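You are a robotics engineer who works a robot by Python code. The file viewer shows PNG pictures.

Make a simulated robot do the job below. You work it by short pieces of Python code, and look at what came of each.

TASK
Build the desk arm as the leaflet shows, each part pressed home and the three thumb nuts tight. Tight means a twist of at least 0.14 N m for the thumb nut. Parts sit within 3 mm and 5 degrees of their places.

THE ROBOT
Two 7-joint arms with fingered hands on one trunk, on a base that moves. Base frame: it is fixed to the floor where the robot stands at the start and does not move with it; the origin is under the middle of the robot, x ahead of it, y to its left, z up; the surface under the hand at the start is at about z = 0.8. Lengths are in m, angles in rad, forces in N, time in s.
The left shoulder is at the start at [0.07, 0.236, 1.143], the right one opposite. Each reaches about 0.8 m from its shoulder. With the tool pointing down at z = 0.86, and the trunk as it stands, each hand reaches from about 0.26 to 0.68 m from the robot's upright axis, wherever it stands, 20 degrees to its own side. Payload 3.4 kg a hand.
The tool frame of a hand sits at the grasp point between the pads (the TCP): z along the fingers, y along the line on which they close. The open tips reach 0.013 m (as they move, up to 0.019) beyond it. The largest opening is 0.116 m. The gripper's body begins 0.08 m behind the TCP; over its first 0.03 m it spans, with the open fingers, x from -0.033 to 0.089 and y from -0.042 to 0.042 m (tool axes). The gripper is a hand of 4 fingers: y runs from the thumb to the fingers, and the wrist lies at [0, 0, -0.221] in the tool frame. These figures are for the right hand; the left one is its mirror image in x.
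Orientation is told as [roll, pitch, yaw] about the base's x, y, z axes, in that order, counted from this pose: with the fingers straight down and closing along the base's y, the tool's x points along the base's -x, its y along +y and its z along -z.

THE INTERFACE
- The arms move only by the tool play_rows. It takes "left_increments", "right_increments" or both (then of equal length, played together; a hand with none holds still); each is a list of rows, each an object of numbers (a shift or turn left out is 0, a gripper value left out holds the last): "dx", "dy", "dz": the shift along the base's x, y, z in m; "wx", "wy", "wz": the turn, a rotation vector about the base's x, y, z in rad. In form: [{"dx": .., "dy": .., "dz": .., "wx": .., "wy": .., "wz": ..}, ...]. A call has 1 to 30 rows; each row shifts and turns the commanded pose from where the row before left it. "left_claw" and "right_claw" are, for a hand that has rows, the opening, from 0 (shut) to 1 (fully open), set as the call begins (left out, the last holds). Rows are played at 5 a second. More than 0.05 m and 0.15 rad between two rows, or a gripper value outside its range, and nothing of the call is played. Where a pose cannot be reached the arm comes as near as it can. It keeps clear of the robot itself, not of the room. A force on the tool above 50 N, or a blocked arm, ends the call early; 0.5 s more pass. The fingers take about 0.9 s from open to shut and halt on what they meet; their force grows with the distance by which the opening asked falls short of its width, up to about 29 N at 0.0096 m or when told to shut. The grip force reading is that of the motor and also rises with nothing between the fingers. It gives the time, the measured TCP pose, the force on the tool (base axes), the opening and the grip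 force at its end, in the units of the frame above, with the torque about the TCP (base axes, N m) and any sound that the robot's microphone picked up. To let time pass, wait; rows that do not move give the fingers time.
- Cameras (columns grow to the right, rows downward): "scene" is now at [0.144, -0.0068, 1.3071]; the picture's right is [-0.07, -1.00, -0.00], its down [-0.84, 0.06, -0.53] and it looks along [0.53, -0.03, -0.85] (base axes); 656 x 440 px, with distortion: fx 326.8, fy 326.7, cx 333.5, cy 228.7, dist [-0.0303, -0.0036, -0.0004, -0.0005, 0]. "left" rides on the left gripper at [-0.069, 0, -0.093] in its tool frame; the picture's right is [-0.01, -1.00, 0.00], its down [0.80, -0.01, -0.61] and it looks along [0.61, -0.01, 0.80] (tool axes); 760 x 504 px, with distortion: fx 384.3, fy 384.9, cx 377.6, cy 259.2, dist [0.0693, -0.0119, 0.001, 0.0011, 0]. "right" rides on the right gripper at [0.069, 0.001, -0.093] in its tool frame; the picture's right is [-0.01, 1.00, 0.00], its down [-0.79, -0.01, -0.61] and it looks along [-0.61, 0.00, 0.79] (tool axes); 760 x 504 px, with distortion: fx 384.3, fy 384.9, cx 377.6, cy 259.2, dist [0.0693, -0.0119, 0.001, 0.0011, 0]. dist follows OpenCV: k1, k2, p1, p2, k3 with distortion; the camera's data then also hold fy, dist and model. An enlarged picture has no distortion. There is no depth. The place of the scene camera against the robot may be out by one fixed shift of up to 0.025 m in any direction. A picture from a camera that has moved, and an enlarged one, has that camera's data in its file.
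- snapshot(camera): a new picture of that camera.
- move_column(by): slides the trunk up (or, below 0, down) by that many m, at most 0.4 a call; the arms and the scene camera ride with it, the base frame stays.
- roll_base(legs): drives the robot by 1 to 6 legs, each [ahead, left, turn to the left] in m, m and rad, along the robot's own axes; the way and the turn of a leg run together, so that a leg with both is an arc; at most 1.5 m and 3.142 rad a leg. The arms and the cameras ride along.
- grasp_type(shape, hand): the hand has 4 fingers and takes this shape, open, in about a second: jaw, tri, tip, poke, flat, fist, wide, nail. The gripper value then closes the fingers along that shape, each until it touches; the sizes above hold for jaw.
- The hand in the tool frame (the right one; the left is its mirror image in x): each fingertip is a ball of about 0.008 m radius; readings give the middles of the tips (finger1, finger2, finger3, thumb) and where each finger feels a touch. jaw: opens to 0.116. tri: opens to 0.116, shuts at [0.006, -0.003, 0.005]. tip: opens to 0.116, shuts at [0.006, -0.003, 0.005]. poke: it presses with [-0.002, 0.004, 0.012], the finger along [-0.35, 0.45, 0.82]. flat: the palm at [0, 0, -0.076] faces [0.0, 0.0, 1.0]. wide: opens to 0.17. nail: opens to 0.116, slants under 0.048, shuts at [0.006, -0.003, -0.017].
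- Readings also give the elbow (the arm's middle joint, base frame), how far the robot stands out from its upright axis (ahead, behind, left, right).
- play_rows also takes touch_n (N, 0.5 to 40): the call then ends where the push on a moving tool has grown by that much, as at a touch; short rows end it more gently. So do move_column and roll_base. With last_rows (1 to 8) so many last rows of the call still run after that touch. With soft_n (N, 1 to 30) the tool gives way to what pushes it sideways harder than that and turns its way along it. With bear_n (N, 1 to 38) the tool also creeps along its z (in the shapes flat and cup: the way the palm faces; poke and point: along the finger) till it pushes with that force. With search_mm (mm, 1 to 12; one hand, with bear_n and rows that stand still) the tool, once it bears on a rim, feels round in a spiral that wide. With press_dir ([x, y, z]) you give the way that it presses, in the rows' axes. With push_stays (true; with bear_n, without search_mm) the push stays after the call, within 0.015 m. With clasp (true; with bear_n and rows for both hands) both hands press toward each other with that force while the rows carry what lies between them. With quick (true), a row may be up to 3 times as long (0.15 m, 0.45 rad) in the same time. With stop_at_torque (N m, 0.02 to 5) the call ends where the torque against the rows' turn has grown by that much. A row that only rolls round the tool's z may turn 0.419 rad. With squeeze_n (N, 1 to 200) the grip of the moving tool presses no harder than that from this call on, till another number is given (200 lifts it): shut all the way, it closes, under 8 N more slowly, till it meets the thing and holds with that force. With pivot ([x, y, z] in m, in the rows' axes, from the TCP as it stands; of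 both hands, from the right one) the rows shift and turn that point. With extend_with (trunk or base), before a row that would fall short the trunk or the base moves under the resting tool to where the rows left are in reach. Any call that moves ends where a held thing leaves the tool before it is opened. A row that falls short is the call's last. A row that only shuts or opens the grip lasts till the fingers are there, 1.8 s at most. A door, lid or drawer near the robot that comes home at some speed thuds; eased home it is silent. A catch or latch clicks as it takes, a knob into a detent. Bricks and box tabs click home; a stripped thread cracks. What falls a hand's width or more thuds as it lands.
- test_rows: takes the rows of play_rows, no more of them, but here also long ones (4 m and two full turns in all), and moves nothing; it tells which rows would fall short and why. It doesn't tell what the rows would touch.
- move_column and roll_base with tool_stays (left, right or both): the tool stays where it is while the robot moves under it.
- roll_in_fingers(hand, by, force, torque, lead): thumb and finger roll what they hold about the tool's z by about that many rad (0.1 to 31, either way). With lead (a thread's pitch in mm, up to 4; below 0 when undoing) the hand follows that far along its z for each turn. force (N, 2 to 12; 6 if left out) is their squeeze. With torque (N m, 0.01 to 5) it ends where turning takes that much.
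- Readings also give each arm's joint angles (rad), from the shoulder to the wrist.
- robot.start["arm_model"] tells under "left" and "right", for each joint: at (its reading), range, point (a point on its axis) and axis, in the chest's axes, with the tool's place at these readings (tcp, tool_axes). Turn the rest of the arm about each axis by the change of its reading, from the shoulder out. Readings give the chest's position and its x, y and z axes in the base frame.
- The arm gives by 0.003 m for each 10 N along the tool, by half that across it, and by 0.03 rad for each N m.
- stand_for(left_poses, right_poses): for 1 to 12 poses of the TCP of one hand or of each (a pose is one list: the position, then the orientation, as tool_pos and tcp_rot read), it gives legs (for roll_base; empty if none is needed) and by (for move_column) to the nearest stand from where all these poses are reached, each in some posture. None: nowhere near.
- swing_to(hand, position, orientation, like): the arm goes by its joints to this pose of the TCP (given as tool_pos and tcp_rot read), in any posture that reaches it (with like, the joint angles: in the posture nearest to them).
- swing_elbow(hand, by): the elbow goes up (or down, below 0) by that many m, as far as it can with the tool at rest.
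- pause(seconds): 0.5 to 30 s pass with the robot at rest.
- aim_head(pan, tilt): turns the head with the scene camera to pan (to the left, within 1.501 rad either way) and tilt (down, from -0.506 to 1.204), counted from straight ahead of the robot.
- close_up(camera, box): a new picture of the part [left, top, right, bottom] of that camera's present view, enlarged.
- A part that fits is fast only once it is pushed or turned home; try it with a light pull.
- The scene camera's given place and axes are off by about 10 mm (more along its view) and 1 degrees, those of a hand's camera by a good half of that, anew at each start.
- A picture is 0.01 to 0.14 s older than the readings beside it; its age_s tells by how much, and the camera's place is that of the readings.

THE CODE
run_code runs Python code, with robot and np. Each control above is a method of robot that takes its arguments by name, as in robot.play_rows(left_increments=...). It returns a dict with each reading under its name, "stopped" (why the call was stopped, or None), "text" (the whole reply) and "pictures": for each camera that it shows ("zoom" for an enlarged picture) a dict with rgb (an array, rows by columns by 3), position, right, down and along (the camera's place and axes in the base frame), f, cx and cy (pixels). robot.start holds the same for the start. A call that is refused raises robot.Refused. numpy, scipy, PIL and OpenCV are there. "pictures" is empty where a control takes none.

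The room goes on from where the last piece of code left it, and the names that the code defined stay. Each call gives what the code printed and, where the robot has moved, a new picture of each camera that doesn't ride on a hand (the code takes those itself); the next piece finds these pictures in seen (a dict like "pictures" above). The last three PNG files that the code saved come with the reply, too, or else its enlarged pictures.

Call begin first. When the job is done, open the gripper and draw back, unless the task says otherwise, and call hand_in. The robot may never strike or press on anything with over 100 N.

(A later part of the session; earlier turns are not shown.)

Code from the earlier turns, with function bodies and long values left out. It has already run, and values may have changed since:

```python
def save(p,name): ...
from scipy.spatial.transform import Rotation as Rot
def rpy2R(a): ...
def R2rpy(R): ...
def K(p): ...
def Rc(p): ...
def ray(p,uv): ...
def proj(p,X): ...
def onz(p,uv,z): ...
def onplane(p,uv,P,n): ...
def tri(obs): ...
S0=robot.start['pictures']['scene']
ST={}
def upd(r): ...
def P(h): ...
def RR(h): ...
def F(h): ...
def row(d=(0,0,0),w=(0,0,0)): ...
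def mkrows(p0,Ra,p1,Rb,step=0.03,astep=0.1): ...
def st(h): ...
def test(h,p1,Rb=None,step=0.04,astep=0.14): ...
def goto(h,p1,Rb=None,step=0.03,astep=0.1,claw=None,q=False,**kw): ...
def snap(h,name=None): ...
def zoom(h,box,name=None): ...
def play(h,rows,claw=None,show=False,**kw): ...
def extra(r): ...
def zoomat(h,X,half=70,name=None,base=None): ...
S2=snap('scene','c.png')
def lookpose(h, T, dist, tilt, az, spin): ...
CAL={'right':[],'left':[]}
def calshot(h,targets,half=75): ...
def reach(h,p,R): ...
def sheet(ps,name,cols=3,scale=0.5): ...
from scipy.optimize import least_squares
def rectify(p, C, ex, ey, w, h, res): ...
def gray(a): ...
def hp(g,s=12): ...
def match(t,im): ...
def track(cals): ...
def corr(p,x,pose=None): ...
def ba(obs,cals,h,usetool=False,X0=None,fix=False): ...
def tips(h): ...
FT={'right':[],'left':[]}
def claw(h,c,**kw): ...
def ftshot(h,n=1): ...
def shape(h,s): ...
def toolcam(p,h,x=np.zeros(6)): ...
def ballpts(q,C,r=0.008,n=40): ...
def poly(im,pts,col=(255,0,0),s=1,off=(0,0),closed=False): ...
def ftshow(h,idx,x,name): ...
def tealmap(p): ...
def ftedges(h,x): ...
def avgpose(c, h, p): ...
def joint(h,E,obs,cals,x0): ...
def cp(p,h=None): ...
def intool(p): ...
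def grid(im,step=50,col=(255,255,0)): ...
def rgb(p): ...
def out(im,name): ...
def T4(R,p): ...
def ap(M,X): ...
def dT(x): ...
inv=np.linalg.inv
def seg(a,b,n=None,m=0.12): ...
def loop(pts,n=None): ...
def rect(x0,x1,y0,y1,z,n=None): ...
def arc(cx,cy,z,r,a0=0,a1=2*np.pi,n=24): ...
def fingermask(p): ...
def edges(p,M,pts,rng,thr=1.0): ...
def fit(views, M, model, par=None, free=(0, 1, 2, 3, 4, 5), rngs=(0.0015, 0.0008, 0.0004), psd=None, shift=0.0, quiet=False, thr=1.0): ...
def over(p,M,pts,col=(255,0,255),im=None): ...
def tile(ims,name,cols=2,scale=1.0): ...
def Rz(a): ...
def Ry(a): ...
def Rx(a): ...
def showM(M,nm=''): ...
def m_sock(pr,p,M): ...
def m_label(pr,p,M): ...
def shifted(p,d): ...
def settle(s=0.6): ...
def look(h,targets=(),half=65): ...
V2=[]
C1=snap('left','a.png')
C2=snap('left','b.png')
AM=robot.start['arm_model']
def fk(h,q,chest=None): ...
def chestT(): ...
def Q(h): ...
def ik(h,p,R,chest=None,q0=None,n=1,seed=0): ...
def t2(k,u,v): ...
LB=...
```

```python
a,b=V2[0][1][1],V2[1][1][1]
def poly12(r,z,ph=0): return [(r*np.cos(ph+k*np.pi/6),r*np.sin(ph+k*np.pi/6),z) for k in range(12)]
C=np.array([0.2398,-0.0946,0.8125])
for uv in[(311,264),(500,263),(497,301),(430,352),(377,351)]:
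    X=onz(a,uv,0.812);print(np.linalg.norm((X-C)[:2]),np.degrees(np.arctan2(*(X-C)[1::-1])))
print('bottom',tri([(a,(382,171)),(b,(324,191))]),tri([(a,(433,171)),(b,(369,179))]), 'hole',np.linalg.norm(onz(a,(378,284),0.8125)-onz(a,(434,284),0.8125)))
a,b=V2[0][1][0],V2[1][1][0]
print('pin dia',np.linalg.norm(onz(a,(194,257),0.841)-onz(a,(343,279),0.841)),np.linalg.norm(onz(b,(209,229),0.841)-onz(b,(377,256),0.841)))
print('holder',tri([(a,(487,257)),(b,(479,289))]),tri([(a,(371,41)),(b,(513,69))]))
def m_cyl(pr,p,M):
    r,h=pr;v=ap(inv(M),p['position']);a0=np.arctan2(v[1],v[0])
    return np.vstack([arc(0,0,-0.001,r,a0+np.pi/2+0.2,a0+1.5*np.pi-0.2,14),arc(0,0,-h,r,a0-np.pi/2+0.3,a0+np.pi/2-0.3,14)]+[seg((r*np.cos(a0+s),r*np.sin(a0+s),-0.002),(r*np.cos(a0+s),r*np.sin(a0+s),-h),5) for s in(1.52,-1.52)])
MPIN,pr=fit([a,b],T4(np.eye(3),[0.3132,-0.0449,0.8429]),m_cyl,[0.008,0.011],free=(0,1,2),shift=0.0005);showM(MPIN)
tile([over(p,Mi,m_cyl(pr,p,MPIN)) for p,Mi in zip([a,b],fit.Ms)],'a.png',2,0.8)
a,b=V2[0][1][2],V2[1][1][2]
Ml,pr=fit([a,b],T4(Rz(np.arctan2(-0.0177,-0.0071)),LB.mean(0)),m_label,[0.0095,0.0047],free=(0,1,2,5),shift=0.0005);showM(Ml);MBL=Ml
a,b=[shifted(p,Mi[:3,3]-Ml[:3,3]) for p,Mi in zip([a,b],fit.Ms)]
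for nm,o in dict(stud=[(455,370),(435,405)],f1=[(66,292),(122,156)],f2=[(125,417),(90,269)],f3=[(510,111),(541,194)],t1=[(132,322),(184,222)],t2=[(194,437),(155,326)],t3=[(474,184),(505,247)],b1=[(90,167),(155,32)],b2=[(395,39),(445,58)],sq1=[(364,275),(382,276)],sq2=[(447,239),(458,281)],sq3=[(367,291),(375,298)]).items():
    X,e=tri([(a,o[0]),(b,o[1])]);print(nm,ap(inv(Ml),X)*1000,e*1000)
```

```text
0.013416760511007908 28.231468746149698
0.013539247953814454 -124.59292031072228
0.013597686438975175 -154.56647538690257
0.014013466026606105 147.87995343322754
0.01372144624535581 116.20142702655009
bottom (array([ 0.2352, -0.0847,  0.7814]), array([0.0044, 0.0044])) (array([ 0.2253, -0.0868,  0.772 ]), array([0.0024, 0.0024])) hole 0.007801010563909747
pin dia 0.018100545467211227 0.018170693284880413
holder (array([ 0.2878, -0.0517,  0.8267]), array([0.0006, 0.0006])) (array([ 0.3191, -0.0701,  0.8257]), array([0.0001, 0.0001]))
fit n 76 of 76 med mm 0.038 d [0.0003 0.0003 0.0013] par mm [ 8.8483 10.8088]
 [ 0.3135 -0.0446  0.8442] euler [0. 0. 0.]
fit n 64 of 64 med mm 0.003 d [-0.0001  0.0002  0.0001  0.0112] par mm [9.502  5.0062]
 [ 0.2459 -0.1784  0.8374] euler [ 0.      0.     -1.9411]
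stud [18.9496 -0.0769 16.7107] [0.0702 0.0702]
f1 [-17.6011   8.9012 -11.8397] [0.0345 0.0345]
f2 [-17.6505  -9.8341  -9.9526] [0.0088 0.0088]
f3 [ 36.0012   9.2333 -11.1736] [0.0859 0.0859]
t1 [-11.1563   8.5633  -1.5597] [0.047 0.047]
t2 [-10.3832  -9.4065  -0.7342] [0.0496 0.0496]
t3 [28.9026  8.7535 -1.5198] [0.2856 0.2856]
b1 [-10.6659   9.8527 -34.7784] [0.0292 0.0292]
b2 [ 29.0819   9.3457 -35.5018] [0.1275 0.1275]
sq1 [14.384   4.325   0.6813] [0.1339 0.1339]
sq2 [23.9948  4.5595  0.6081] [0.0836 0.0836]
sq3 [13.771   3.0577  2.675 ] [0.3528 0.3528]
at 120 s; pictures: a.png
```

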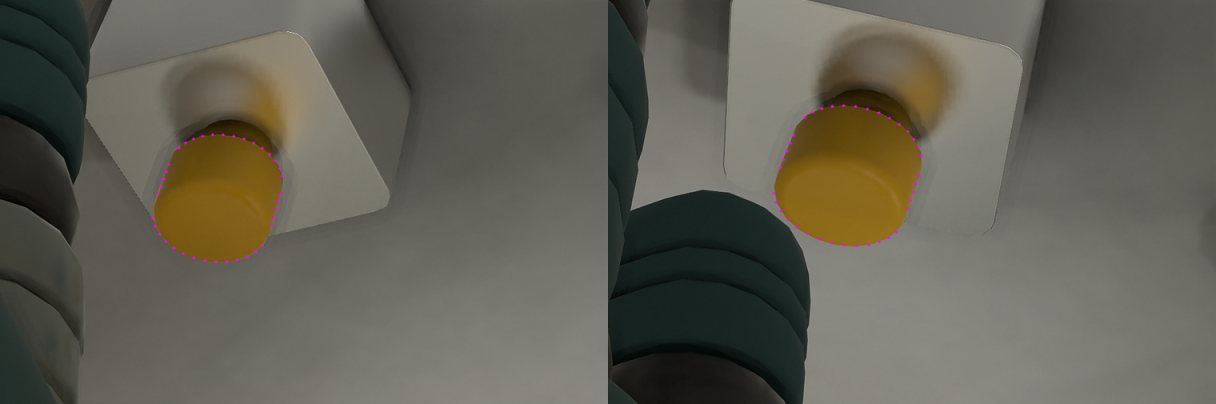

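```python
print('wall',onz(S0,(490,244),0.0),onz(S0,(650,228),0.0),onz(cp(CAL['right'][0]['full']),(10,217),0),onz(S2,(400,180),0))
LT0=np.array([0.5135,0.015,1.065]);LT1=np.array([0.482,0.435,1.065]);LB0=np.array([0.36,0.003,0.80]);LB1=np.array([0.328,0.423,0.80])
uu,vv=np.meshgrid(np.linspace(0,1,43),np.linspace(0,1,31));LEAF=((LB0*(1-uu[...,None])+LB1*uu[...,None])*(1-vv[...,None])+(LT0*(1-uu[...,None])+LT1*uu[...,None])*vv[...,None]).reshape(-1,3)
def segd(X,a,b):
    t=np.clip((X-a)@(b-a)/((b-a)@(b-a)),0,1);return np.linalg.norm(X-a-t[:,None]*(b-a),axis=1).min()
def clear(pts,tcp,X=None):
    X=LEAF if X is None else X
    return np.round([segd(X,pts[1],pts[3]),segd(X,pts[3],pts[5]),segd(X,pts[5],np.array(tcp))],3)
def mkchest(x,y,th,z): return T4(Rz(th),[x+0.008*np.cos(th),y,z])
YAW=0.0844
Rdown=rpy2R([0,0,np.pi+0.07])
for stand in[(0.12,0.42,0.08,1.3),(0.12,0.42,0.08,1.38),(0.12,0.30,0.08,1.34),(0.11,0.52,0.08,1.34)]:
    for p in([0.65,0.325,0.823],[0.65,0.14,0.823]):
        sols=ik('right',np.array(p),Rdown,mkchest(*stand),n=8)
        print(stand,p)
        for q,pts,m in sorted(sols,key=lambda s:-s[1][3][2])[:6]: print('   ',q.round(2),pts[3].round(2),round(m,2),clear(pts,p))
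```

```text
wall [ 0.8376 -0.7779  0.    ] [ 0.8703 -1.6112  0.    ] [ 0.9107 -1.3058  0.    ] [ 0.8524 -1.7142  0.    ]
(0.12, 0.42, 0.08, 1.3) [0.65, 0.325, 0.823]
    [ 1.45  0.22 -2.36  1.09 -1.24  0.8  -0.78] [0.48 0.17 1.25] 0.21 [0.185 0.107 0.161]
    [ 1.02  0.38 -1.52  1.09 -1.97  1.21 -0.79] [0.45 0.13 1.16] 0.79 [0.115 0.058 0.161]
    [ 0.78  0.32 -1.08  1.09 -2.3   1.38 -0.91] [0.42 0.14 1.12] 0.56 [0.103 0.028 0.161]
    [ 0.49 -0.4   0.28  1.09 -0.48 -1.51  1.54] [0.35 0.3  1.09] 0.0 [0.135 0.003 0.161]
    [ 0.49 -0.4   0.28  1.09  2.66  1.51 -1.61] [0.35 0.3  1.09] 0.0 [0.135 0.003 0.161]
(0.12, 0.42, 0.08, 1.3) [0.65, 0.14, 0.823]
    [ 1.49  0.66 -2.39  1.2  -1.25  0.75 -1.12] [0.45 0.06 1.26] 0.18 [0.205 0.092 0.147]
    [ 1.    0.8  -1.52  1.2  -1.83  1.1  -1.11] [0.41 0.03 1.19] 0.91 [0.163 0.054 0.147]
    [ 0.58  0.65 -0.75  1.2  -2.28  1.38 -1.26] [0.37 0.05 1.12] 0.58 [0.151 0.017 0.147]
    [ 0.75 -0.4   1.08  1.2  -0.84 -1.39  0.9 ] [0.39 0.29 1.12] 0.0 [0.112 0.022 0.147]
    [ 0.6  -0.3   0.8   1.21  2.52  1.49 -2.13] [0.38 0.27 1.09] 0.1 [0.115 0.006 0.147]
(0.12, 0.42, 0.08, 1.38) [0.65, 0.325, 0.823]
    [ 1.14  0.08 -2.28  0.63 -1.21  0.8  -0.99] [0.45 0.21 1.25] 0.29 [0.189 0.099 0.161]
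    [ 0.93  0.15 -1.61  0.63 -1.87  0.99 -0.99] [0.43 0.19 1.22] 0.56 [0.165 0.081 0.161]
    [ 0.81  0.13 -1.21  0.63 -2.22  1.1  -1.05] [0.42 0.2  1.2 ] 0.54 [0.155 0.069 0.161]
    [ 0.67 -0.4   0.71  0.63 -0.78 -1.13  1.54] [0.38 0.29 1.19] 0.0 [0.166 0.059 0.161]
    [ 0.7   0.07 -0.83  0.63  0.59 -1.18  2.  ] [0.4  0.21 1.18] 0.47 [0.151 0.059 0.161]
    [ 0.62 -0.34  0.47  0.63  2.57  1.18 -1.54] [0.38 0.28 1.18] 0.06 [0.162 0.054 0.161]
(0.12, 0.42, 0.08, 1.38) [0.65, 0.14, 0.823]
    [ 0.92  0.58 -1.61  0.81 -1.72  0.92 -1.27] [0.42 0.08 1.23] 0.78 [0.191 0.075 0.147]
    [ 0.88 -0.27  1.52  0.81 -1.15 -1.03  0.94] [0.42 0.25 1.21] 0.13 [0.163 0.071 0.147]
    [ 0.67  0.52 -0.97  0.81 -2.18  1.11 -1.36] [0.39 0.09 1.19] 0.68 [0.175 0.054 0.147]
    [ 0.63  0.49 -0.86  0.81 -2.27  1.14 -1.39] [0.39 0.09 1.19] 0.6 [0.174 0.051 0.147]
    [ 0.61 -0.15  0.8   0.81  2.58  1.23 -2.01] [0.38 0.23 1.17] 0.25 [0.152 0.044 0.147]
(0.12, 0.3, 0.08, 1.34) [0.65, 0.325, 0.823]
(0.12, 0.3, 0.08, 1.34) [0.65, 0.14, 0.823]
    [ 1.25  0.4  -2.13  1.02 -1.47  0.84 -0.89] [0.46 0.01 1.25] 0.43 [0.187 0.09  0.147]
    [ 1.07  0.47 -1.76  1.02 -1.77  1.   -0.9 ] [ 0.44 -0.01  1.21] 0.8 [0.166 0.074 0.147]
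    [ 0.66  0.38 -0.93  1.02 -2.37  1.3  -1.08] [0.4  0.01 1.14] 0.49 [0.143 0.033 0.147]
    [ 0.54 -0.4   0.61  1.02 -0.62 -1.36  1.33] [0.36 0.17 1.13] 0.0 [0.156 0.023 0.147]
    [ 0.51 -0.36  0.52  1.02  2.59  1.38 -1.78] [0.36 0.17 1.13] 0.04 [0.156 0.02  0.147]
(0.11, 0.52, 0.08, 1.34) [0.65, 0.325, 0.823]
    [ 1.27  0.44 -2.18  0.98 -1.37  0.81 -1.01] [0.45 0.22 1.25] 0.38 [0.19  0.098 0.161]
    [ 0.95  0.52 -1.5   0.98 -1.91  1.08 -1.03] [0.42 0.2  1.2 ] 0.92 [0.154 0.067 0.161]
    [ 0.67  0.42 -0.89  0.98 -2.35  1.29 -1.17] [0.39 0.21 1.15] 0.51 [0.14  0.038 0.161]
    [ 0.66 -0.4   0.86  0.98 -0.76 -1.3   1.2 ] [0.37 0.39 1.15] 0.0 [0.14  0.036 0.161]
    [ 0.58 -0.33  0.66  0.98  2.54  1.35 -1.87] [0.36 0.38 1.13] 0.07 [0.141 0.028 0.161]
(0.11, 0.52, 0.08, 1.34) [0.65, 0.14, 0.823]
    [ 1.18  0.71 -2.09  0.77  1.96 -0.83  1.58] [0.42 0.15 1.24] 0.47 [0.197 0.079 0.147]
    [ 1.07  0.74 -1.82  0.77 -1.4   0.9  -1.54] [0.41 0.14 1.23] 0.74 [0.19  0.072 0.147]
    [ 0.95 -0.07  1.52  0.77 -1.11 -1.14  0.79] [0.43 0.3  1.18] 0.34 [0.133 0.063 0.147]
    [ 0.64  0.63 -0.7   0.77 -2.21  1.21 -1.62] [0.37 0.16 1.17] 0.65 [0.167 0.041 0.147]
    [ 0.61  0.6  -0.59  0.77 -2.3   1.24 -1.65] [0.37 0.16 1.16] 0.56 [0.164 0.038 0.147]
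    [ 0.71  0.02  0.92  0.77  2.59  1.31 -2.19] [0.4  0.28 1.15] 0.27 [0.125 0.037 0.147]
at 120 s; pictures: none, as the robot has not moved
```

```python
def RB(): return np.array(ST['robot x, y, heading'],float)
def column(z):
    d=z-ST['chest position'][2]
    if abs(d)>0.005:
        r=upd(robot.move_column(by=float(d)));print('column',ST['chest position'],r['stopped'],extra(r))
def drive(*pts):
    cur=RB();legs=[]
    for p in pts:
        dth=p[2]-cur[2];d=Rz(-(cur[2]+dth/2))[:2,:2]@(np.array(p[:2])-cur[:2])
        if abs(dth)>1e-3: d*=dth/2/np.sin(dth/2)
        legs.append([float(d[0]),float(d[1]),float(dth)]);cur=np.array(p,float)
    r=upd(robot.roll_base(legs=legs));print('base',RB(),r['stopped'],extra(r))
goto('left',[0.30,0.36,1.16],rpy2R([0,0,0.3]))
goto('right',[0.36,-0.28,1.08],rpy2R([0,0,np.pi]),astep=0.14)
column(1.34)
drive((0.0,0.44,0.08))
drive((0.10,0.448,0.08))
upd(robot.aim_head(pan=-0.2,tilt=0.95));st('right');st('left');print(Q('right'),ST['right_elbow'])
```

```text
> left hand out of reach, approached as far as the arm can: row 7 (row 7: joint 1, 6 at its end (1 is at the shoulder); short by 0.014 m and 0.017 rad)
left t 122.1 pos [0.3172 0.3225 1.1602] rpy [0.003 0.04  0.28 ] F [0.3 0.2 0.1] M [-0.03, 0.0, 0.03] w 0.116 gf 0.0 stopped None
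right t 125.0 pos [ 0.3584 -0.2815  1.079 ] rpy [-0.002  0.002  3.142] F [ 0.7  0.1 -0.4] M [0.02, 0.0, 0.01] w 0.116 gf 0.0 stopped None
column [0.003, 0.0008, 1.3384] None 
base [0.0047 0.4376 0.068 ] None 
base [0.1059 0.4549 0.079 ] None 
right t 134.1 pos [0.4857 0.1998 1.2753] rpy [-0.003  0.    -3.062] F [ 1.   0.4 -0.6] M [0.01, -0.01, -0.02] w 0.116 gf 0.0 stopped None
left t 134.1 pos [0.3958 0.7993 1.3561] rpy [0.005 0.041 0.362] F [ 0.8 -0.5 -0.3] M [0.03, -0.01, 0.01] w 0.116 gf 0.1 stopped None
[-0.531  1.908  0.988  2.131 -1.091  1.756 -0.724] [0.2816, -0.0222, 1.4283]
at 134 s; pictures: scene
```

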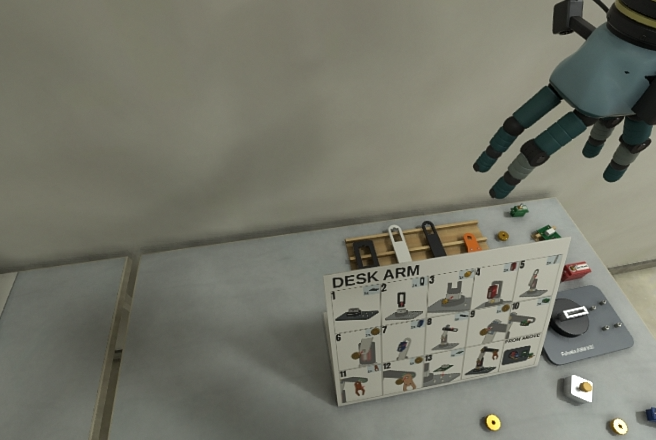

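```python
for p,R in[([0.62,0.25,1.15],rpy2R([0,-0.2,np.pi+0.07])),([0.62,0.25,1.15],rpy2R([0,0.2,np.pi+0.07])),([0.645,0.32,1.0],Rdown),([0.645,0.32,0.83],Rdown)]:
    print(R[:,2],test('right',p,R)['text'][:400])
for q,pts,m in ik('right',np.array([0.5,0.2,1.2]),Rdown,n=10): print('   ',q.round(2),pts[3].round(2),round(m,2))
```

```text
[-0.1982 -0.0139 -0.9801] every row is in reach
right fingertips at the last pose, as now bent (base frame): [[0.641, 0.185, 1.141], [0.604, 0.182, 1.149], [0.594, 0.314, 1.149], [0.632, 0.317, 1.141]]
[ 0.1982  0.0139 -0.9801] every row is in reach
right fingertips at the last pose, as now bent (base frame): [[0.643, 0.185, 1.149], [0.606, 0.183, 1.141], [0.596, 0.314, 1.141], [0.633, 0.317, 1.149]]
[ 0.  0. -1.] right hand would fall short: row 8, 9 (row 8: joint 1, 2 at its end (1 is at the shoulder); short by 0.018 m and 0.0 rad; another posture of the arm reaches the last pose; with extend_with the robot looks for a place from which the rows are in reach)
right fingertips at the last pose, as now bent (base frame): [[0.667, 0.256, 0.995], [0.629, 0.253, 0.995], [0.62, 0.385, 0.995], [0.658, 0.387, 0.99
[ 0.  0. -1.] right hand would fall short: row 9, 10, 11, 12, 13 (row 9: joint 1, 2 at its end (1 is at the shoulder); short by 0.026 m and 0.0 rad; another posture of the arm reaches the last pose; with extend_with the robot looks for a place from which the rows are in reach)
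right fingertips at the last pose, as now bent (base frame): [[0.668, 0.255, 0.825], [0.63, 0.252, 0.824], [0.62, 0.384, 0.825], [0.658,
    [-0.63  1.89  0.85  2.18 -1.25  1.57 -0.73] [ 0.29 -0.02  1.41] 0.33
    [-0.39  2.    0.56  2.18 -1.17  1.45 -0.78] [ 0.28 -0.01  1.45] 0.33
    [ 2.57  1.23 -2.37  2.18 -1.24  1.55 -0.74] [ 0.29 -0.02  1.42] 0.19
    [ 1.87  1.32 -1.6   2.18  1.78 -1.74  2.46] [ 0.31 -0.03  1.36] 0.27
    [ 1.51  1.31 -1.21  2.18 -1.41  1.82 -0.67] [ 0.31 -0.03  1.34] 0.18
at 134 s; pictures: scene
```

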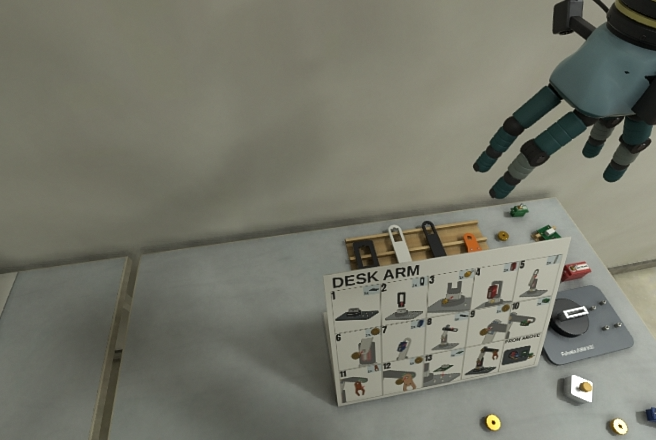

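```python
def swing(h,p,R,like=None):
    kw={} if like is None else dict(like=[float(v) for v in like])
    r=upd(robot.swing_to(hand=h,position=[float(v) for v in p],orientation=[float(v) for v in R2rpy(R)],**kw));print(extra(r));st(h);print(Q(h),ST[h+'_elbow']);return r
def armclear(h,X=None):
    M,pts=fk(h,Q(h));return clear(pts,P(h),X)
swing('right',[0.50,0.2,1.25],Rdown,[2.1,1.3,-1.85,2.18,-1.33,1.7,-0.7])
goto('right',[0.60,0.25,1.14],rpy2R([0,-0.0,np.pi+0.07]));print(Q('right'),ST['right_elbow'],armclear('right'))
for p,R in[([0.645,0.32,0.83],Rdown)]: print(test('right',p,R)['text'][:400])
b=look('right')[0];save(b,'a.png')
```

```text
right t 138.0 pos [0.4998 0.2004 1.2511] rpy [ 0.    -0.004 -3.07 ] F [ 0.5  0.1 -0.1] M [0.0, 0.0, -0.02] w 0.116 gf 0.1 stopped None
[ 2.084  1.278 -1.682  2.122 -1.239  1.815 -0.684] [0.3051, -0.0253, 1.3912]
right t 139.8 pos [0.6021 0.2487 1.1391] rpy [-0.002  0.004 -3.069] F [0.3 0.5 0. ] M [-0.01, 0.0, 0.01] w 0.116 gf 0.1 stopped None
[ 1.824  0.955 -1.822  1.794 -1.442  1.494 -0.744] [0.3863, 0.0292, 1.3818] [0.338 0.304 0.129]
every row is in reach
right fingertips at the last pose, as now bent (base frame): [[0.667, 0.256, 0.825], [0.629, 0.254, 0.825], [0.62, 0.386, 0.825], [0.658, 0.388, 0.825]]
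at 140 s; pictures: scene, a.png
```

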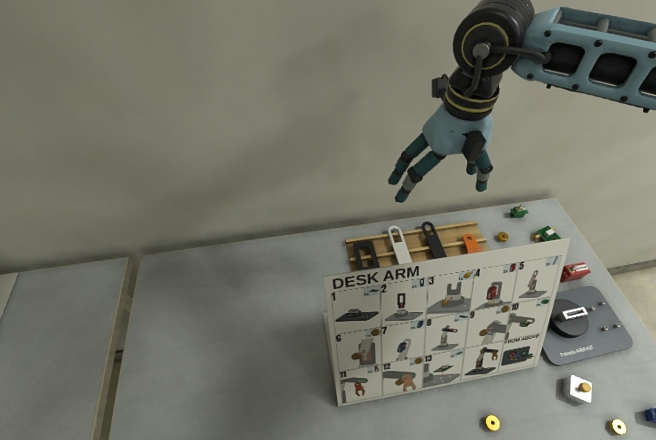

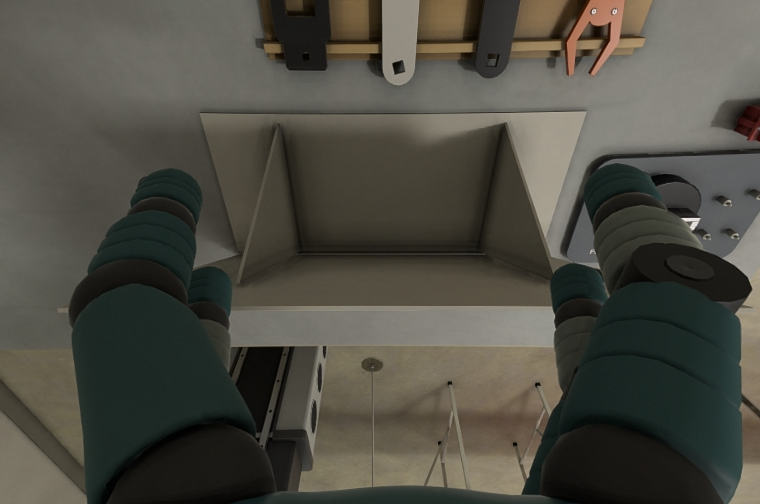

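```python
TG3=[[0.64,0.322,0.82],[0.665,0.238,0.82],[0.672,0.148,0.82],[0.63,0.055,0.82]]
V3=[]
def rep(h='right'): print('   q',Q(h),'elbow',ST[h+'_elbow'],'clear',armclear(h))
def dn(yaw,tilt=0): return Rz(0.07)@Ry(-tilt)@Rz(-0.07)@rpy2R([0,0,yaw])
for p,R in[([0.665,0.30,1.02],dn(np.pi+0.07,0.35)),([0.68,0.12,1.02],dn(np.pi+0.07,0.35)),([0.65,0.03,0.98],dn(np.pi/2+0.07)),([0.645,0.20,0.97],dn(np.pi/2+0.07))]:
    t=test('right',p,R)['text']
    if not t.startswith('every'): print(t[:300]);continue
    goto('right',p,R);rep();V3.append(look('right',TG3,[120,140,140,110]))
sheet([v[0] for v in V3],'a.png',2,0.8)
```

```text
right t 142.0 pos [0.6643 0.302  1.021 ] rpy [ 0.002  0.346 -3.076] F [ 0.2 -0.1 -0.4] M [0.01, 0.01, 0.0] w 0.116 gf 0.2 stopped None
   q [ 1.592  0.784 -1.948  1.745 -1.96   1.042 -0.438] elbow [0.42, 0.0626, 1.3374] clear [0.287 0.189 0.145]
right t 144.5 pos [0.6783 0.1199 1.0194] rpy [ 0.     0.347 -3.075] F [-0.9  0.1 -0.1] M [0.02, -0.04, -0.01] w 0.116 gf 0.1 stopped None
   q [ 1.588  1.171 -1.953  1.637 -1.796  0.901 -0.983] elbow [0.343, -0.0108, 1.3379] clear [0.322 0.187 0.145]
right t 148.8 pos [0.6498 0.027  0.9785] rpy [-0.002  0.001  1.649] F [ 0.3 -0.8 -0.7] M [-0.02, 0.03, -0.04] w 0.116 gf 0.1 stopped None
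   q [ 1.433  1.066 -1.85   1.166 -1.473  1.173  0.093] elbow [0.3657, 0.0099, 1.3154] clear [0.29  0.177 0.136]
right t 151.2 pos [0.647  0.2024 0.9714] rpy [-0.001  0.007  1.635] F [0.5 0.7 0. ] M [0.02, -0.02, 0.02] w 0.116 gf 0.1 stopped None
   q [ 1.461  0.845 -1.883  1.422 -1.595  1.171  0.614] elbow [0.4084, 0.0532, 1.3136] clear [0.267 0.179 0.146]
at 152 s; pictures: scene, a.png
```

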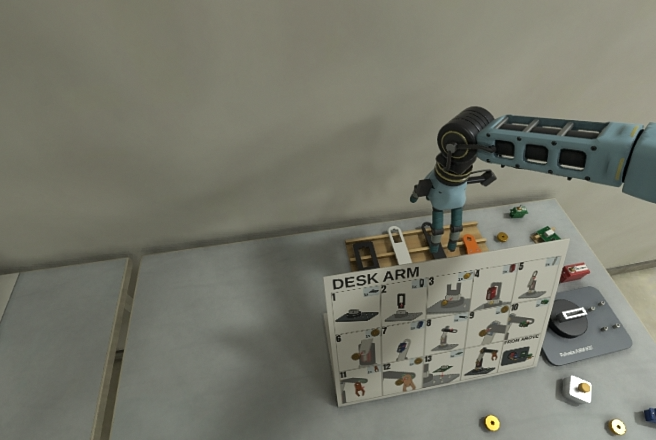

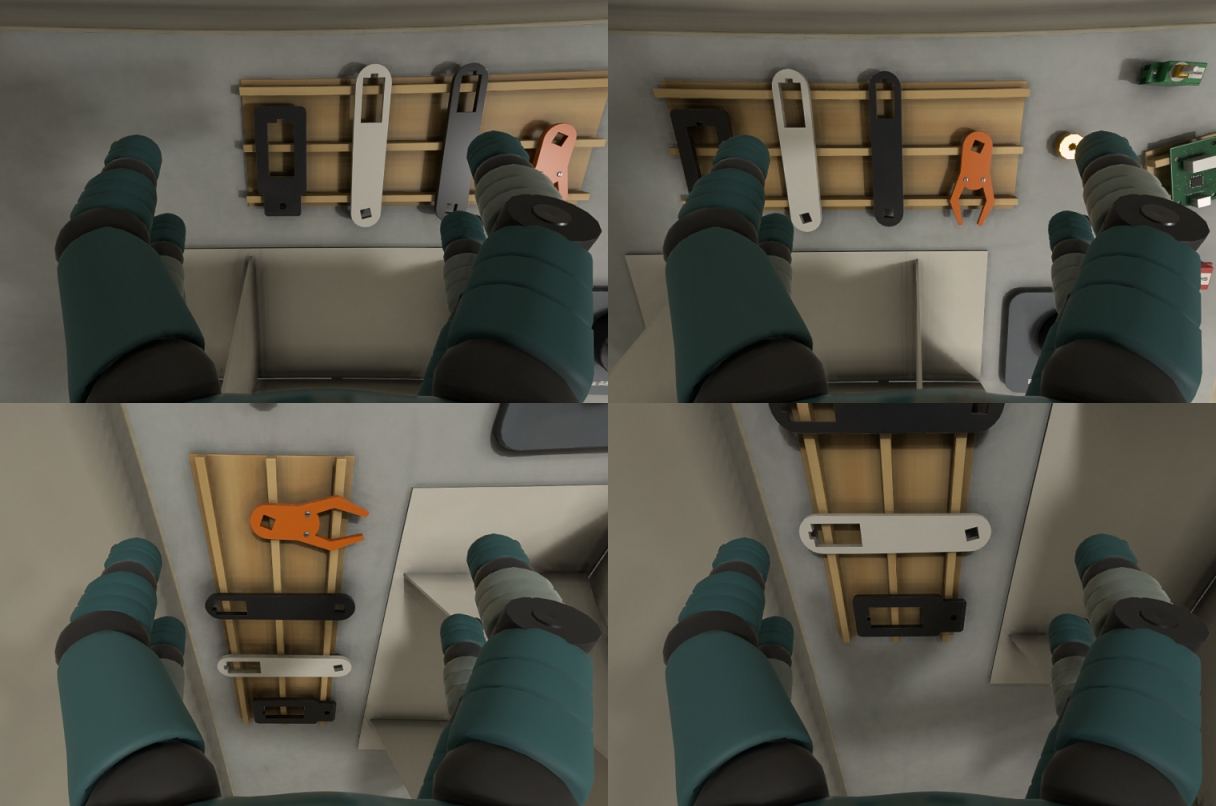

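```python
def bright(im,g=0.6): return (255*(im/255.)**g).astype('uint8')
print(tri([(V3[0][0],(365/0.8,214/0.8)),(V3[1][0],((807-608)/0.8,216/0.8)),(V3[3][0],((971-608)/0.8,(533-403)/0.8))]))
ex=Rz(0.07)@[1,0,0];ey=Rz(0.07)@[0,-1,0]
RECT={}
def rv(key,p,C,w=0.19,h=0.07,res=0.0002):
    im,f=rectify(p,C,ex,ey,w,h,res);RECT[key]=f;return grid(bright(im))
out(np.vstack([rv('b%d'%i,V3[i][1][0],[0.655,0.327,0.821]) for i in(0,3)]),'a.png')
out(np.vstack([rv('u%d'%i,V3[i][1][1],[0.665,0.238,0.821],h=0.05) for i in(0,3)]+[rv('f%d'%i,V3[i][1][2],[0.672,0.148,0.821],h=0.05) for i in(1,2)]),'b.png')
out(np.vstack([rv('c%d'%i,V3[i][1][3],[0.64,0.055,0.821]) for i in(1,2)]),'c.png')
```

```text
(array([0.5966, 0.2326, 0.8196]), array([0.0011, 0.0011, 0.0002]))
at 152 s; pictures: a.png, b.png, c.png
```

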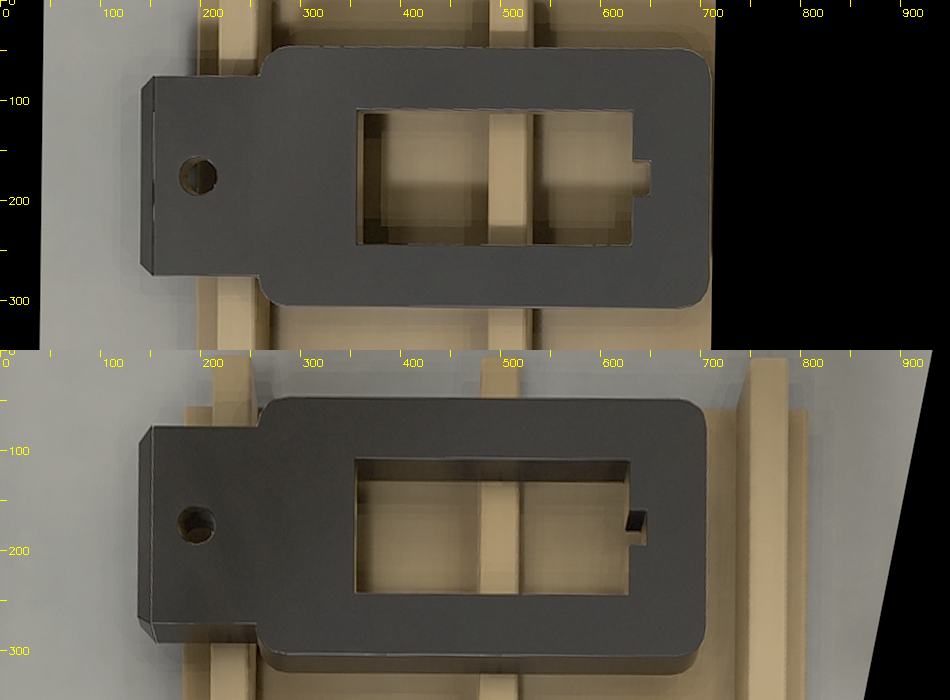

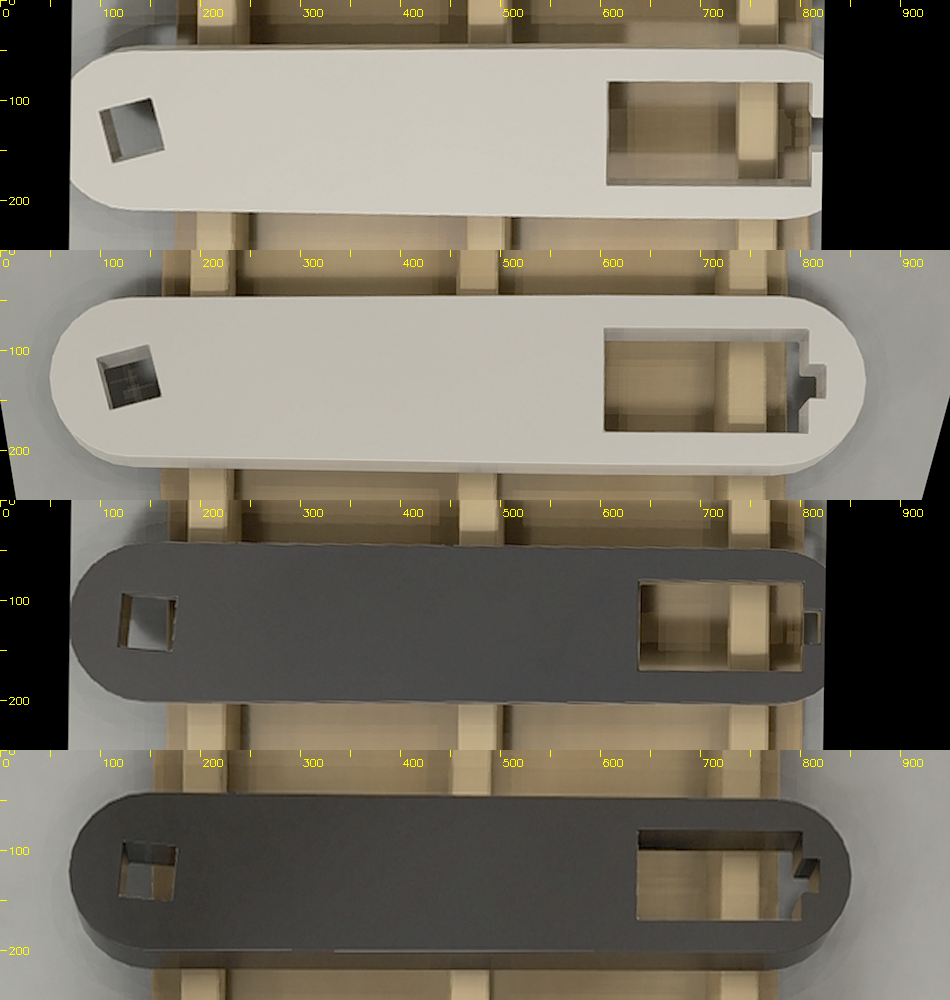

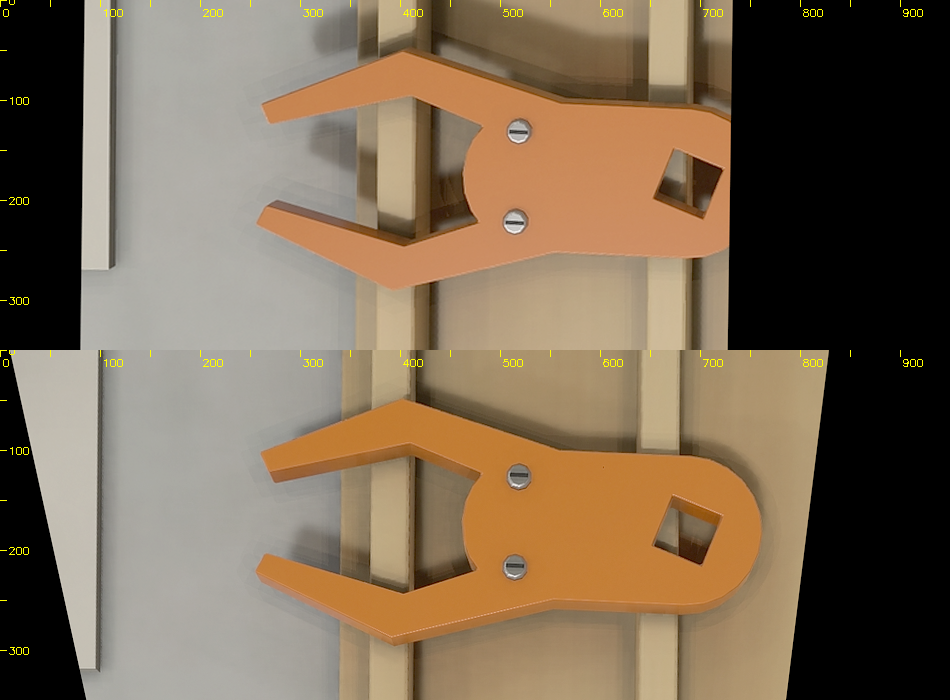

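```python
def sq(cx,cy,z,a,ang,n=4): return loop([(cx+a*np.sqrt(2)*np.cos(ang+np.pi/4+k*np.pi/2),cy+a*np.sqrt(2)*np.sin(ang+np.pi/4+k*np.pi/2),z) for k in range(4)],n)
def window(cx,a,b,z=0):
    return np.vstack([seg((cx-a,b,z),(cx+a,b,z),10),seg((cx-a,-b,z),(cx+a,-b,z),10),seg((cx-a,-b,z),(cx-a,b,z),8),seg((cx+a,0.004,z),(cx+a,b,z),3),seg((cx+a,-0.004,z),(cx+a,-b,z),3)])
def m_br(pr,p=None,M=None):
    a,b,w,top,fw,hx,hr,fe=pr
    return np.vstack([window(0,a,b),seg((-0.04,w,0),(top-0.006,w,0),14),seg((-0.04,-w,0),(top-0.006,-w,0),14),seg((top,-w+0.006,0),(top,w-0.006,0),10),
      seg((-0.068,fw,0),(-0.048,fw,0),6),seg((-0.068,-fw,0),(-0.048,-fw,0),6),arc(hx,0,0,hr,n=12),seg((fe,-0.017,-0.0015),(fe,0.017,-0.0015),8)])
def m_link(pr,p=None,M=None):
    a,b,L,r0,r1,e,s,ang=pr;ang*=10   # origin at the square hole
    return np.vstack([window(L,a,b),seg((0,r0,0),(e,r1,0),20),seg((0,-r0,0),(e,-r1,0),20),arc(0,0,0,r0,np.pi/2,1.5*np.pi,10),arc(e,0,0,r1,-np.pi/2,np.pi/2,10),sq(0,0,0,s,ang)])
PM={};PP={}
vs=[V3[i][1][0] for i in(0,3,2)]
PM['br'],PP['br']=fit(vs,T4(Rz(0.07),RECT['b0']((495,177))),m_br,[0.0276,0.0136,0.026,0.043,0.0198,-0.0594,0.0037,-0.0708],free=(0,1,2,5),shift=0.0005,rngs=(0.001,0.0006,0.0004));showM(PM['br'])
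ims=[bright(over(p,Mi,m_br(PP['br']))) for p,Mi in zip(vs,fit.Ms)][:2]
vs=[V3[i][1][1] for i in(0,1,2,3)]
PM['up'],PP['up']=fit(vs,T4(Rz(0.067),RECT['u0']((131,130))),m_link,[0.0205,0.0105,0.1153,0.016,0.017,0.13,0.0052,0.0245],free=(0,1,2,5),shift=0.0005,rngs=(0.001,0.0006,0.0004));showM(PM['up'])
ims+=[bright(over(p,Mi,m_link(PP['up']))) for p,Mi in zip(vs,fit.Ms)][::3]
vs=[V3[i][1][2] for i in(1,2,0)]
PM['fo'],PP['fo']=fit(vs,T4(Rz(0.065),RECT['f1']((148,123))),m_link,[0.0164,0.009,0.1144,0.0157,0.0152,0.125,0.0052,-0.005],free=(0,1,2,5),shift=0.0005,rngs=(0.001,0.0006,0.0004));showM(PM['fo'])
ims+=[bright(over(p,Mi,m_link(PP['fo']))) for p,Mi in zip(vs,fit.Ms)][:2]
def m_claw(pr,p=None,M=None):
    r,s,ang,kx,ky,tx,ty,bx=pr;ang*=10
    o=[arc(0,0,0,r,-np.pi/2,np.pi/2,12),sq(0,0,0,s,ang)]
    for g in(1,-1): o+=[seg((0,g*r,0),(bx,g*r,0),8),seg((bx,g*r,0),(kx,g*ky,0),8),seg((kx,g*ky,0),(tx,g*ty,0),8)]
    return np.vstack(o)
vs=[V3[i][1][3] for i in(1,2)]
PM['cl'],PP['cl']=fit(vs,T4(Rz(0.04),RECT['c1']((688,184))),m_claw,[0.015,0.0052,-0.035,-0.058,0.0235,-0.086,0.012,-0.026],free=(0,1,2,5),shift=0.0005,rngs=(0.001,0.0006,0.0004));showM(PM['cl'])
ims+=[bright(over(p,Mi,m_claw(PP['cl']))) for p,Mi in zip(vs,fit.Ms)][:2]
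tile(ims,'a.png',2,0.8)
```

```text
fit n 301 of 312 med mm 0.060 d [-0.0003 -0.0001  0.0009 -0.0049] par mm [ 27.1495  13.3571  25.7999  42.496   19.9043 -59.2321   3.6863 -71.0511]
 [0.6588 0.3267 0.8219] euler [0.     0.     0.0651]
fit n 376 of 440 med mm 0.036 d [-0.      0.0003  0.0012 -0.0028] par mm [ 20.3404  10.3581 114.8702  15.8298  17.1373 129.3523   5.3801  26.0713]
 [0.5965 0.2324 0.8222] euler [0.     0.     0.0642]
fit n 300 of 330 med mm 0.074 d [ 0.0006 -0.0007  0.0014 -0.0016] par mm [ 16.1541   8.9875 113.6961  15.765   15.2882 124.4951   5.4385  -6.9728]
 [0.6075 0.1431 0.8224] euler [0.     0.     0.0634]
fit n 112 of 152 med mm 0.026 d [-0.0003  0.0003  0.001  -0.0125] par mm [   14.8518     5.4223   -34.6309    -2.0975     8.1723 -1263.3981  -234.8408   -25.8637]
 [0.6825 0.0564 0.822 ] euler [0.     0.     0.0275]
at 152 s; pictures: a.png
```

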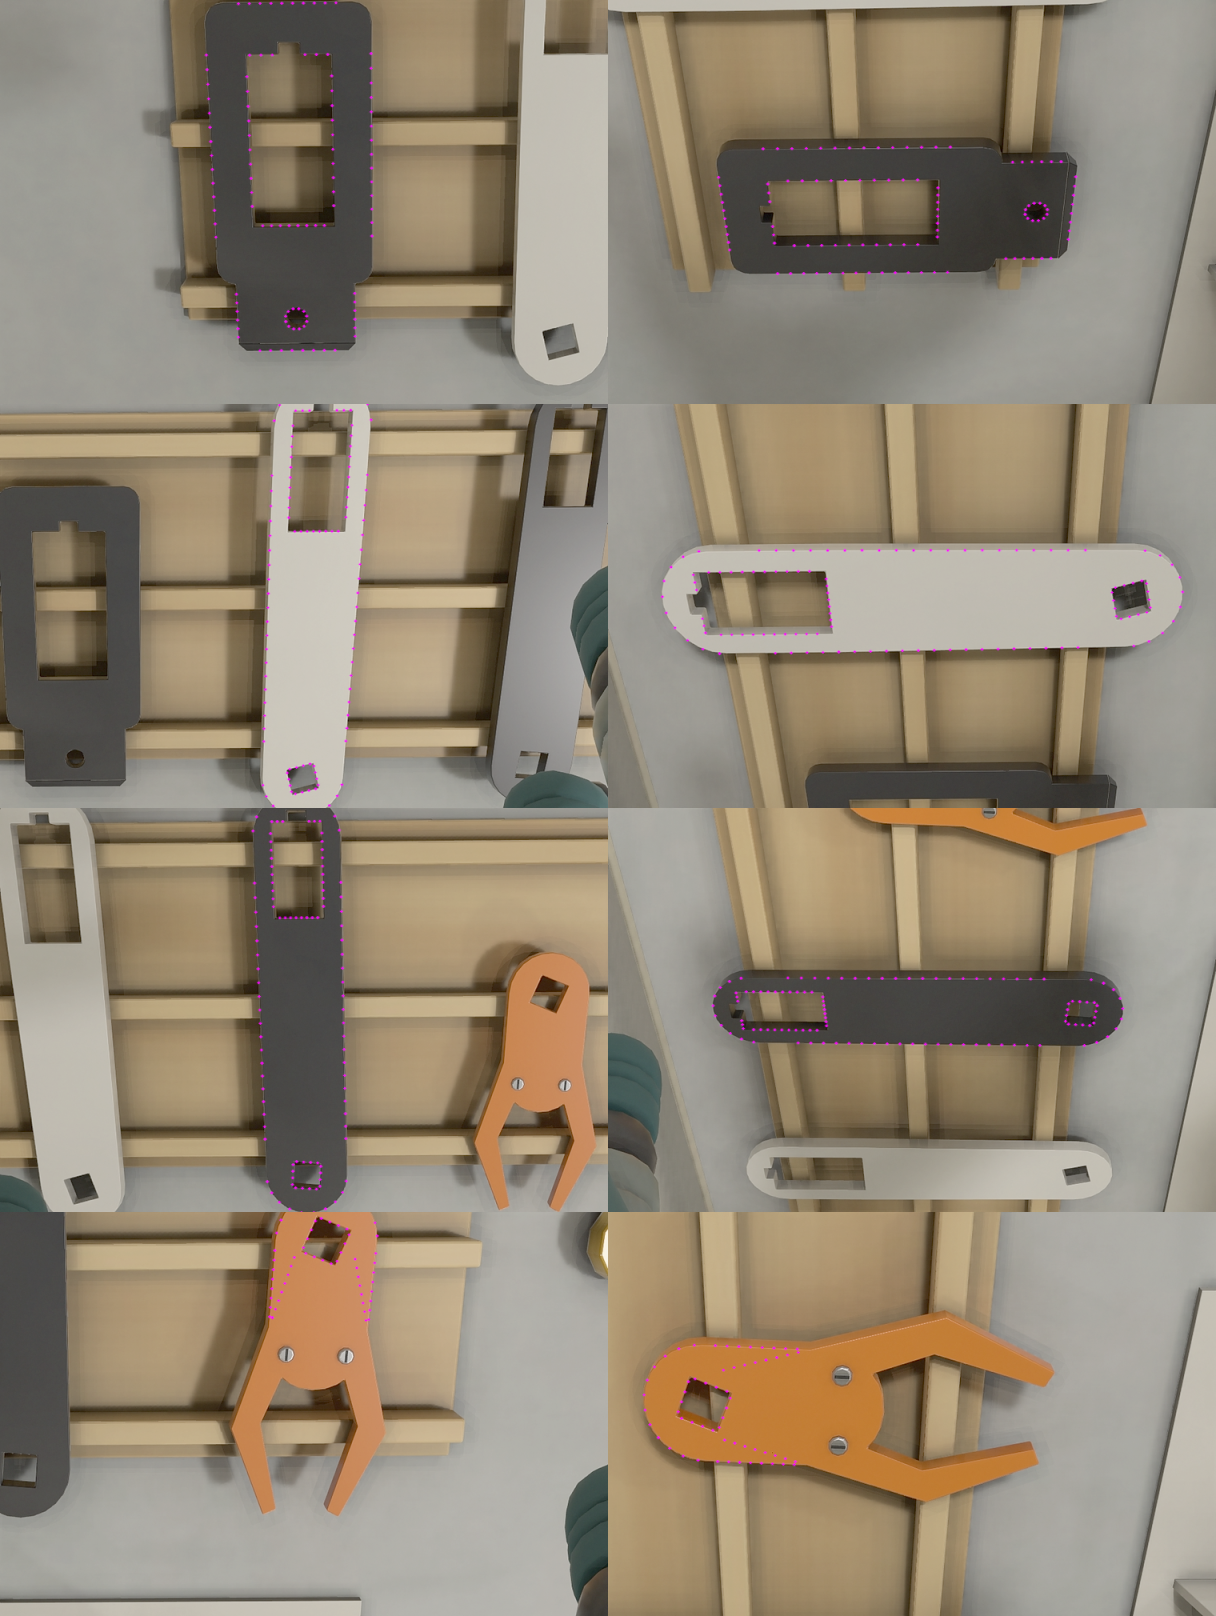

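```python
def m_claw(pr,p=None,M=None):
    r,s,ang,ky,ty,by=pr;ang*=10;kx,tx,bx=-0.057,-0.085,-0.026
    o=[arc(0,0,0,r,-np.pi/2,np.pi/2,12),sq(0,0,0,s,ang)]
    for g in(1,-1): o+=[seg((0,g*r,0),(bx,g*r,0),8),seg((bx,g*by,0),(kx,g*ky,0),8),seg((kx,g*ky,0),(tx,g*ty,0),8)]
    return np.vstack(o)
vs=[V3[i][1][3] for i in(1,2)]
PM['cl'],PP['cl']=fit(vs,PM['cl'],m_claw,[0.015,0.0054,-0.035,0.0235,0.012,0.015],free=(0,1,2,5),shift=0.0005,rngs=(0.001,0.0006,0.0004));showM(PM['cl'])
f=cp(FT['right'][0]['p']);save(f,'a.png');save(V3[3][0],'b.png')
print(tri([(V3[0][0],(240/0.8,143/0.8)),(V3[3][0],((892-608)/0.8,(640-403)/0.8))]))
print('table edge',[onz(V3[0][0],u,0.8) for u in[(380,39),(150,41)]])
```

```text
fit n 144 of 152 med mm 0.039 d [ 0.0003  0.0007  0.0034 -0.002 ] par mm [ 14.6759   5.3547 -34.3544  23.5675  11.5374  14.8024]
 [0.6827 0.0571 0.8254] euler [0.     0.     0.0256]
(array([0.6627, 0.3716, 0.8059]), array([0., 0.]))
table edge [array([0.7714, 0.3097, 0.8   ]), array([0.7578, 0.4858, 0.8   ])]
at 152 s; pictures: a.png, b.png
```

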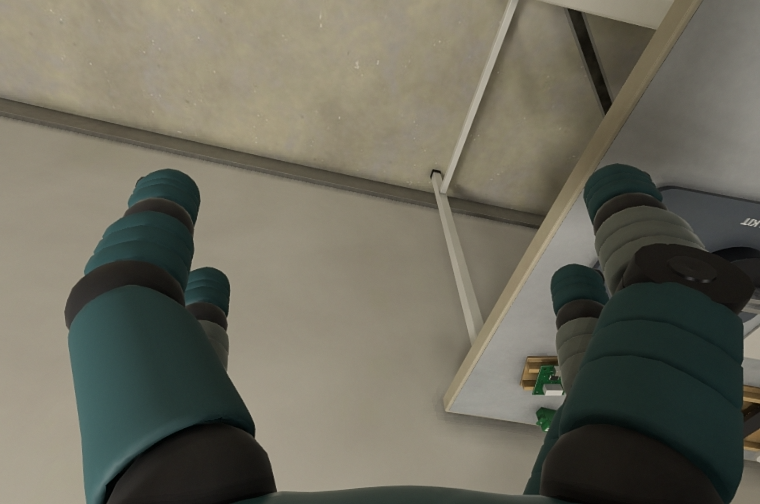

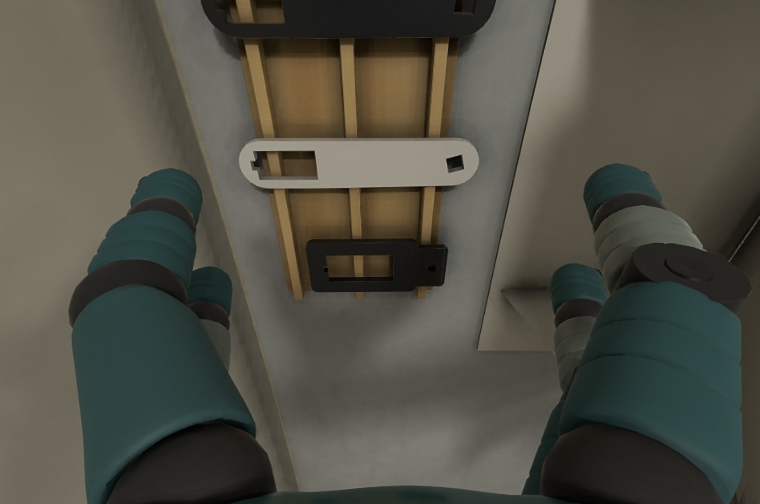

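```python
FLIP=np.diag([1.,-1,-1])
def gorel(h,pic,M,step=0.02,astep=0.1,q=False,**kw):
    rows=mkrows(pic['TP'],pic['TR'],M[:3,3],M[:3,:3],step,astep);r=play(h,rows,**kw)
    if not q or r['stopped']: st(h)
    return r
def goM(h,M,**kw): return goto(h,M[:3,3],M[:3,:3],**kw)
def up(M,d): return T4(np.eye(3),[0,0,d])@M
def back(M,d): return M@T4(np.eye(3),[0,0,-d])
def TT(pic): return T4(pic['TR'],pic['TP'])
G=T4(FLIP,[0.002,0,0.0015])
goM('right',up(PM['br']@G,0.14),claw=0.6,astep=0.14);rep()
goM('right',up(PM['br']@G,0.06));rep()
b,zs=look('right',[ap(PM['br'],[-0.015,0,0])],190)
M,_=fit(zs,PM['br'],lambda a,p,M:m_br(PP['br']),free=(0,1,2,5),psd=[0.003,0.003,0.001,1,1,0.02]);showM(M)
out(bright(over(zs[0],M,m_br(PP['br']))),'a.png')
```

```text
right t 155.5 pos [0.6567 0.3271 0.9608] rpy [-0.002 -0.003 -3.077] F [0.3 0.3 0. ] M [0.02, 0.0, -0.02] w 0.0685 gf 0.1 stopped None
   q [ 1.422  0.513 -1.862  1.269 -1.587  1.185 -0.777] elbow [0.4477, 0.1324, 1.2981] clear [0.239 0.182 0.166]
right t 156.6 pos [0.6611 0.3258 0.8843] rpy [-0.002 -0.005 -3.076] F [-0.9 -0.5 -0.7] M [0.02, 0.03, 0.0] w 0.0685 gf 0.0 stopped None
   q [ 1.258  0.382 -1.871  0.998 -1.597  1.068 -0.888] elbow [0.4495, 0.1655, 1.2564] clear [0.197 0.128 0.17 ]
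fit n 88 of 104 med mm 0.099 d [-0.0012  0.0001 -0.0002 -0.004 ] par mm []
 [0.6576 0.3267 0.8217] euler [0.     0.     0.0611]
at 157 s; pictures: scene, a.png
```

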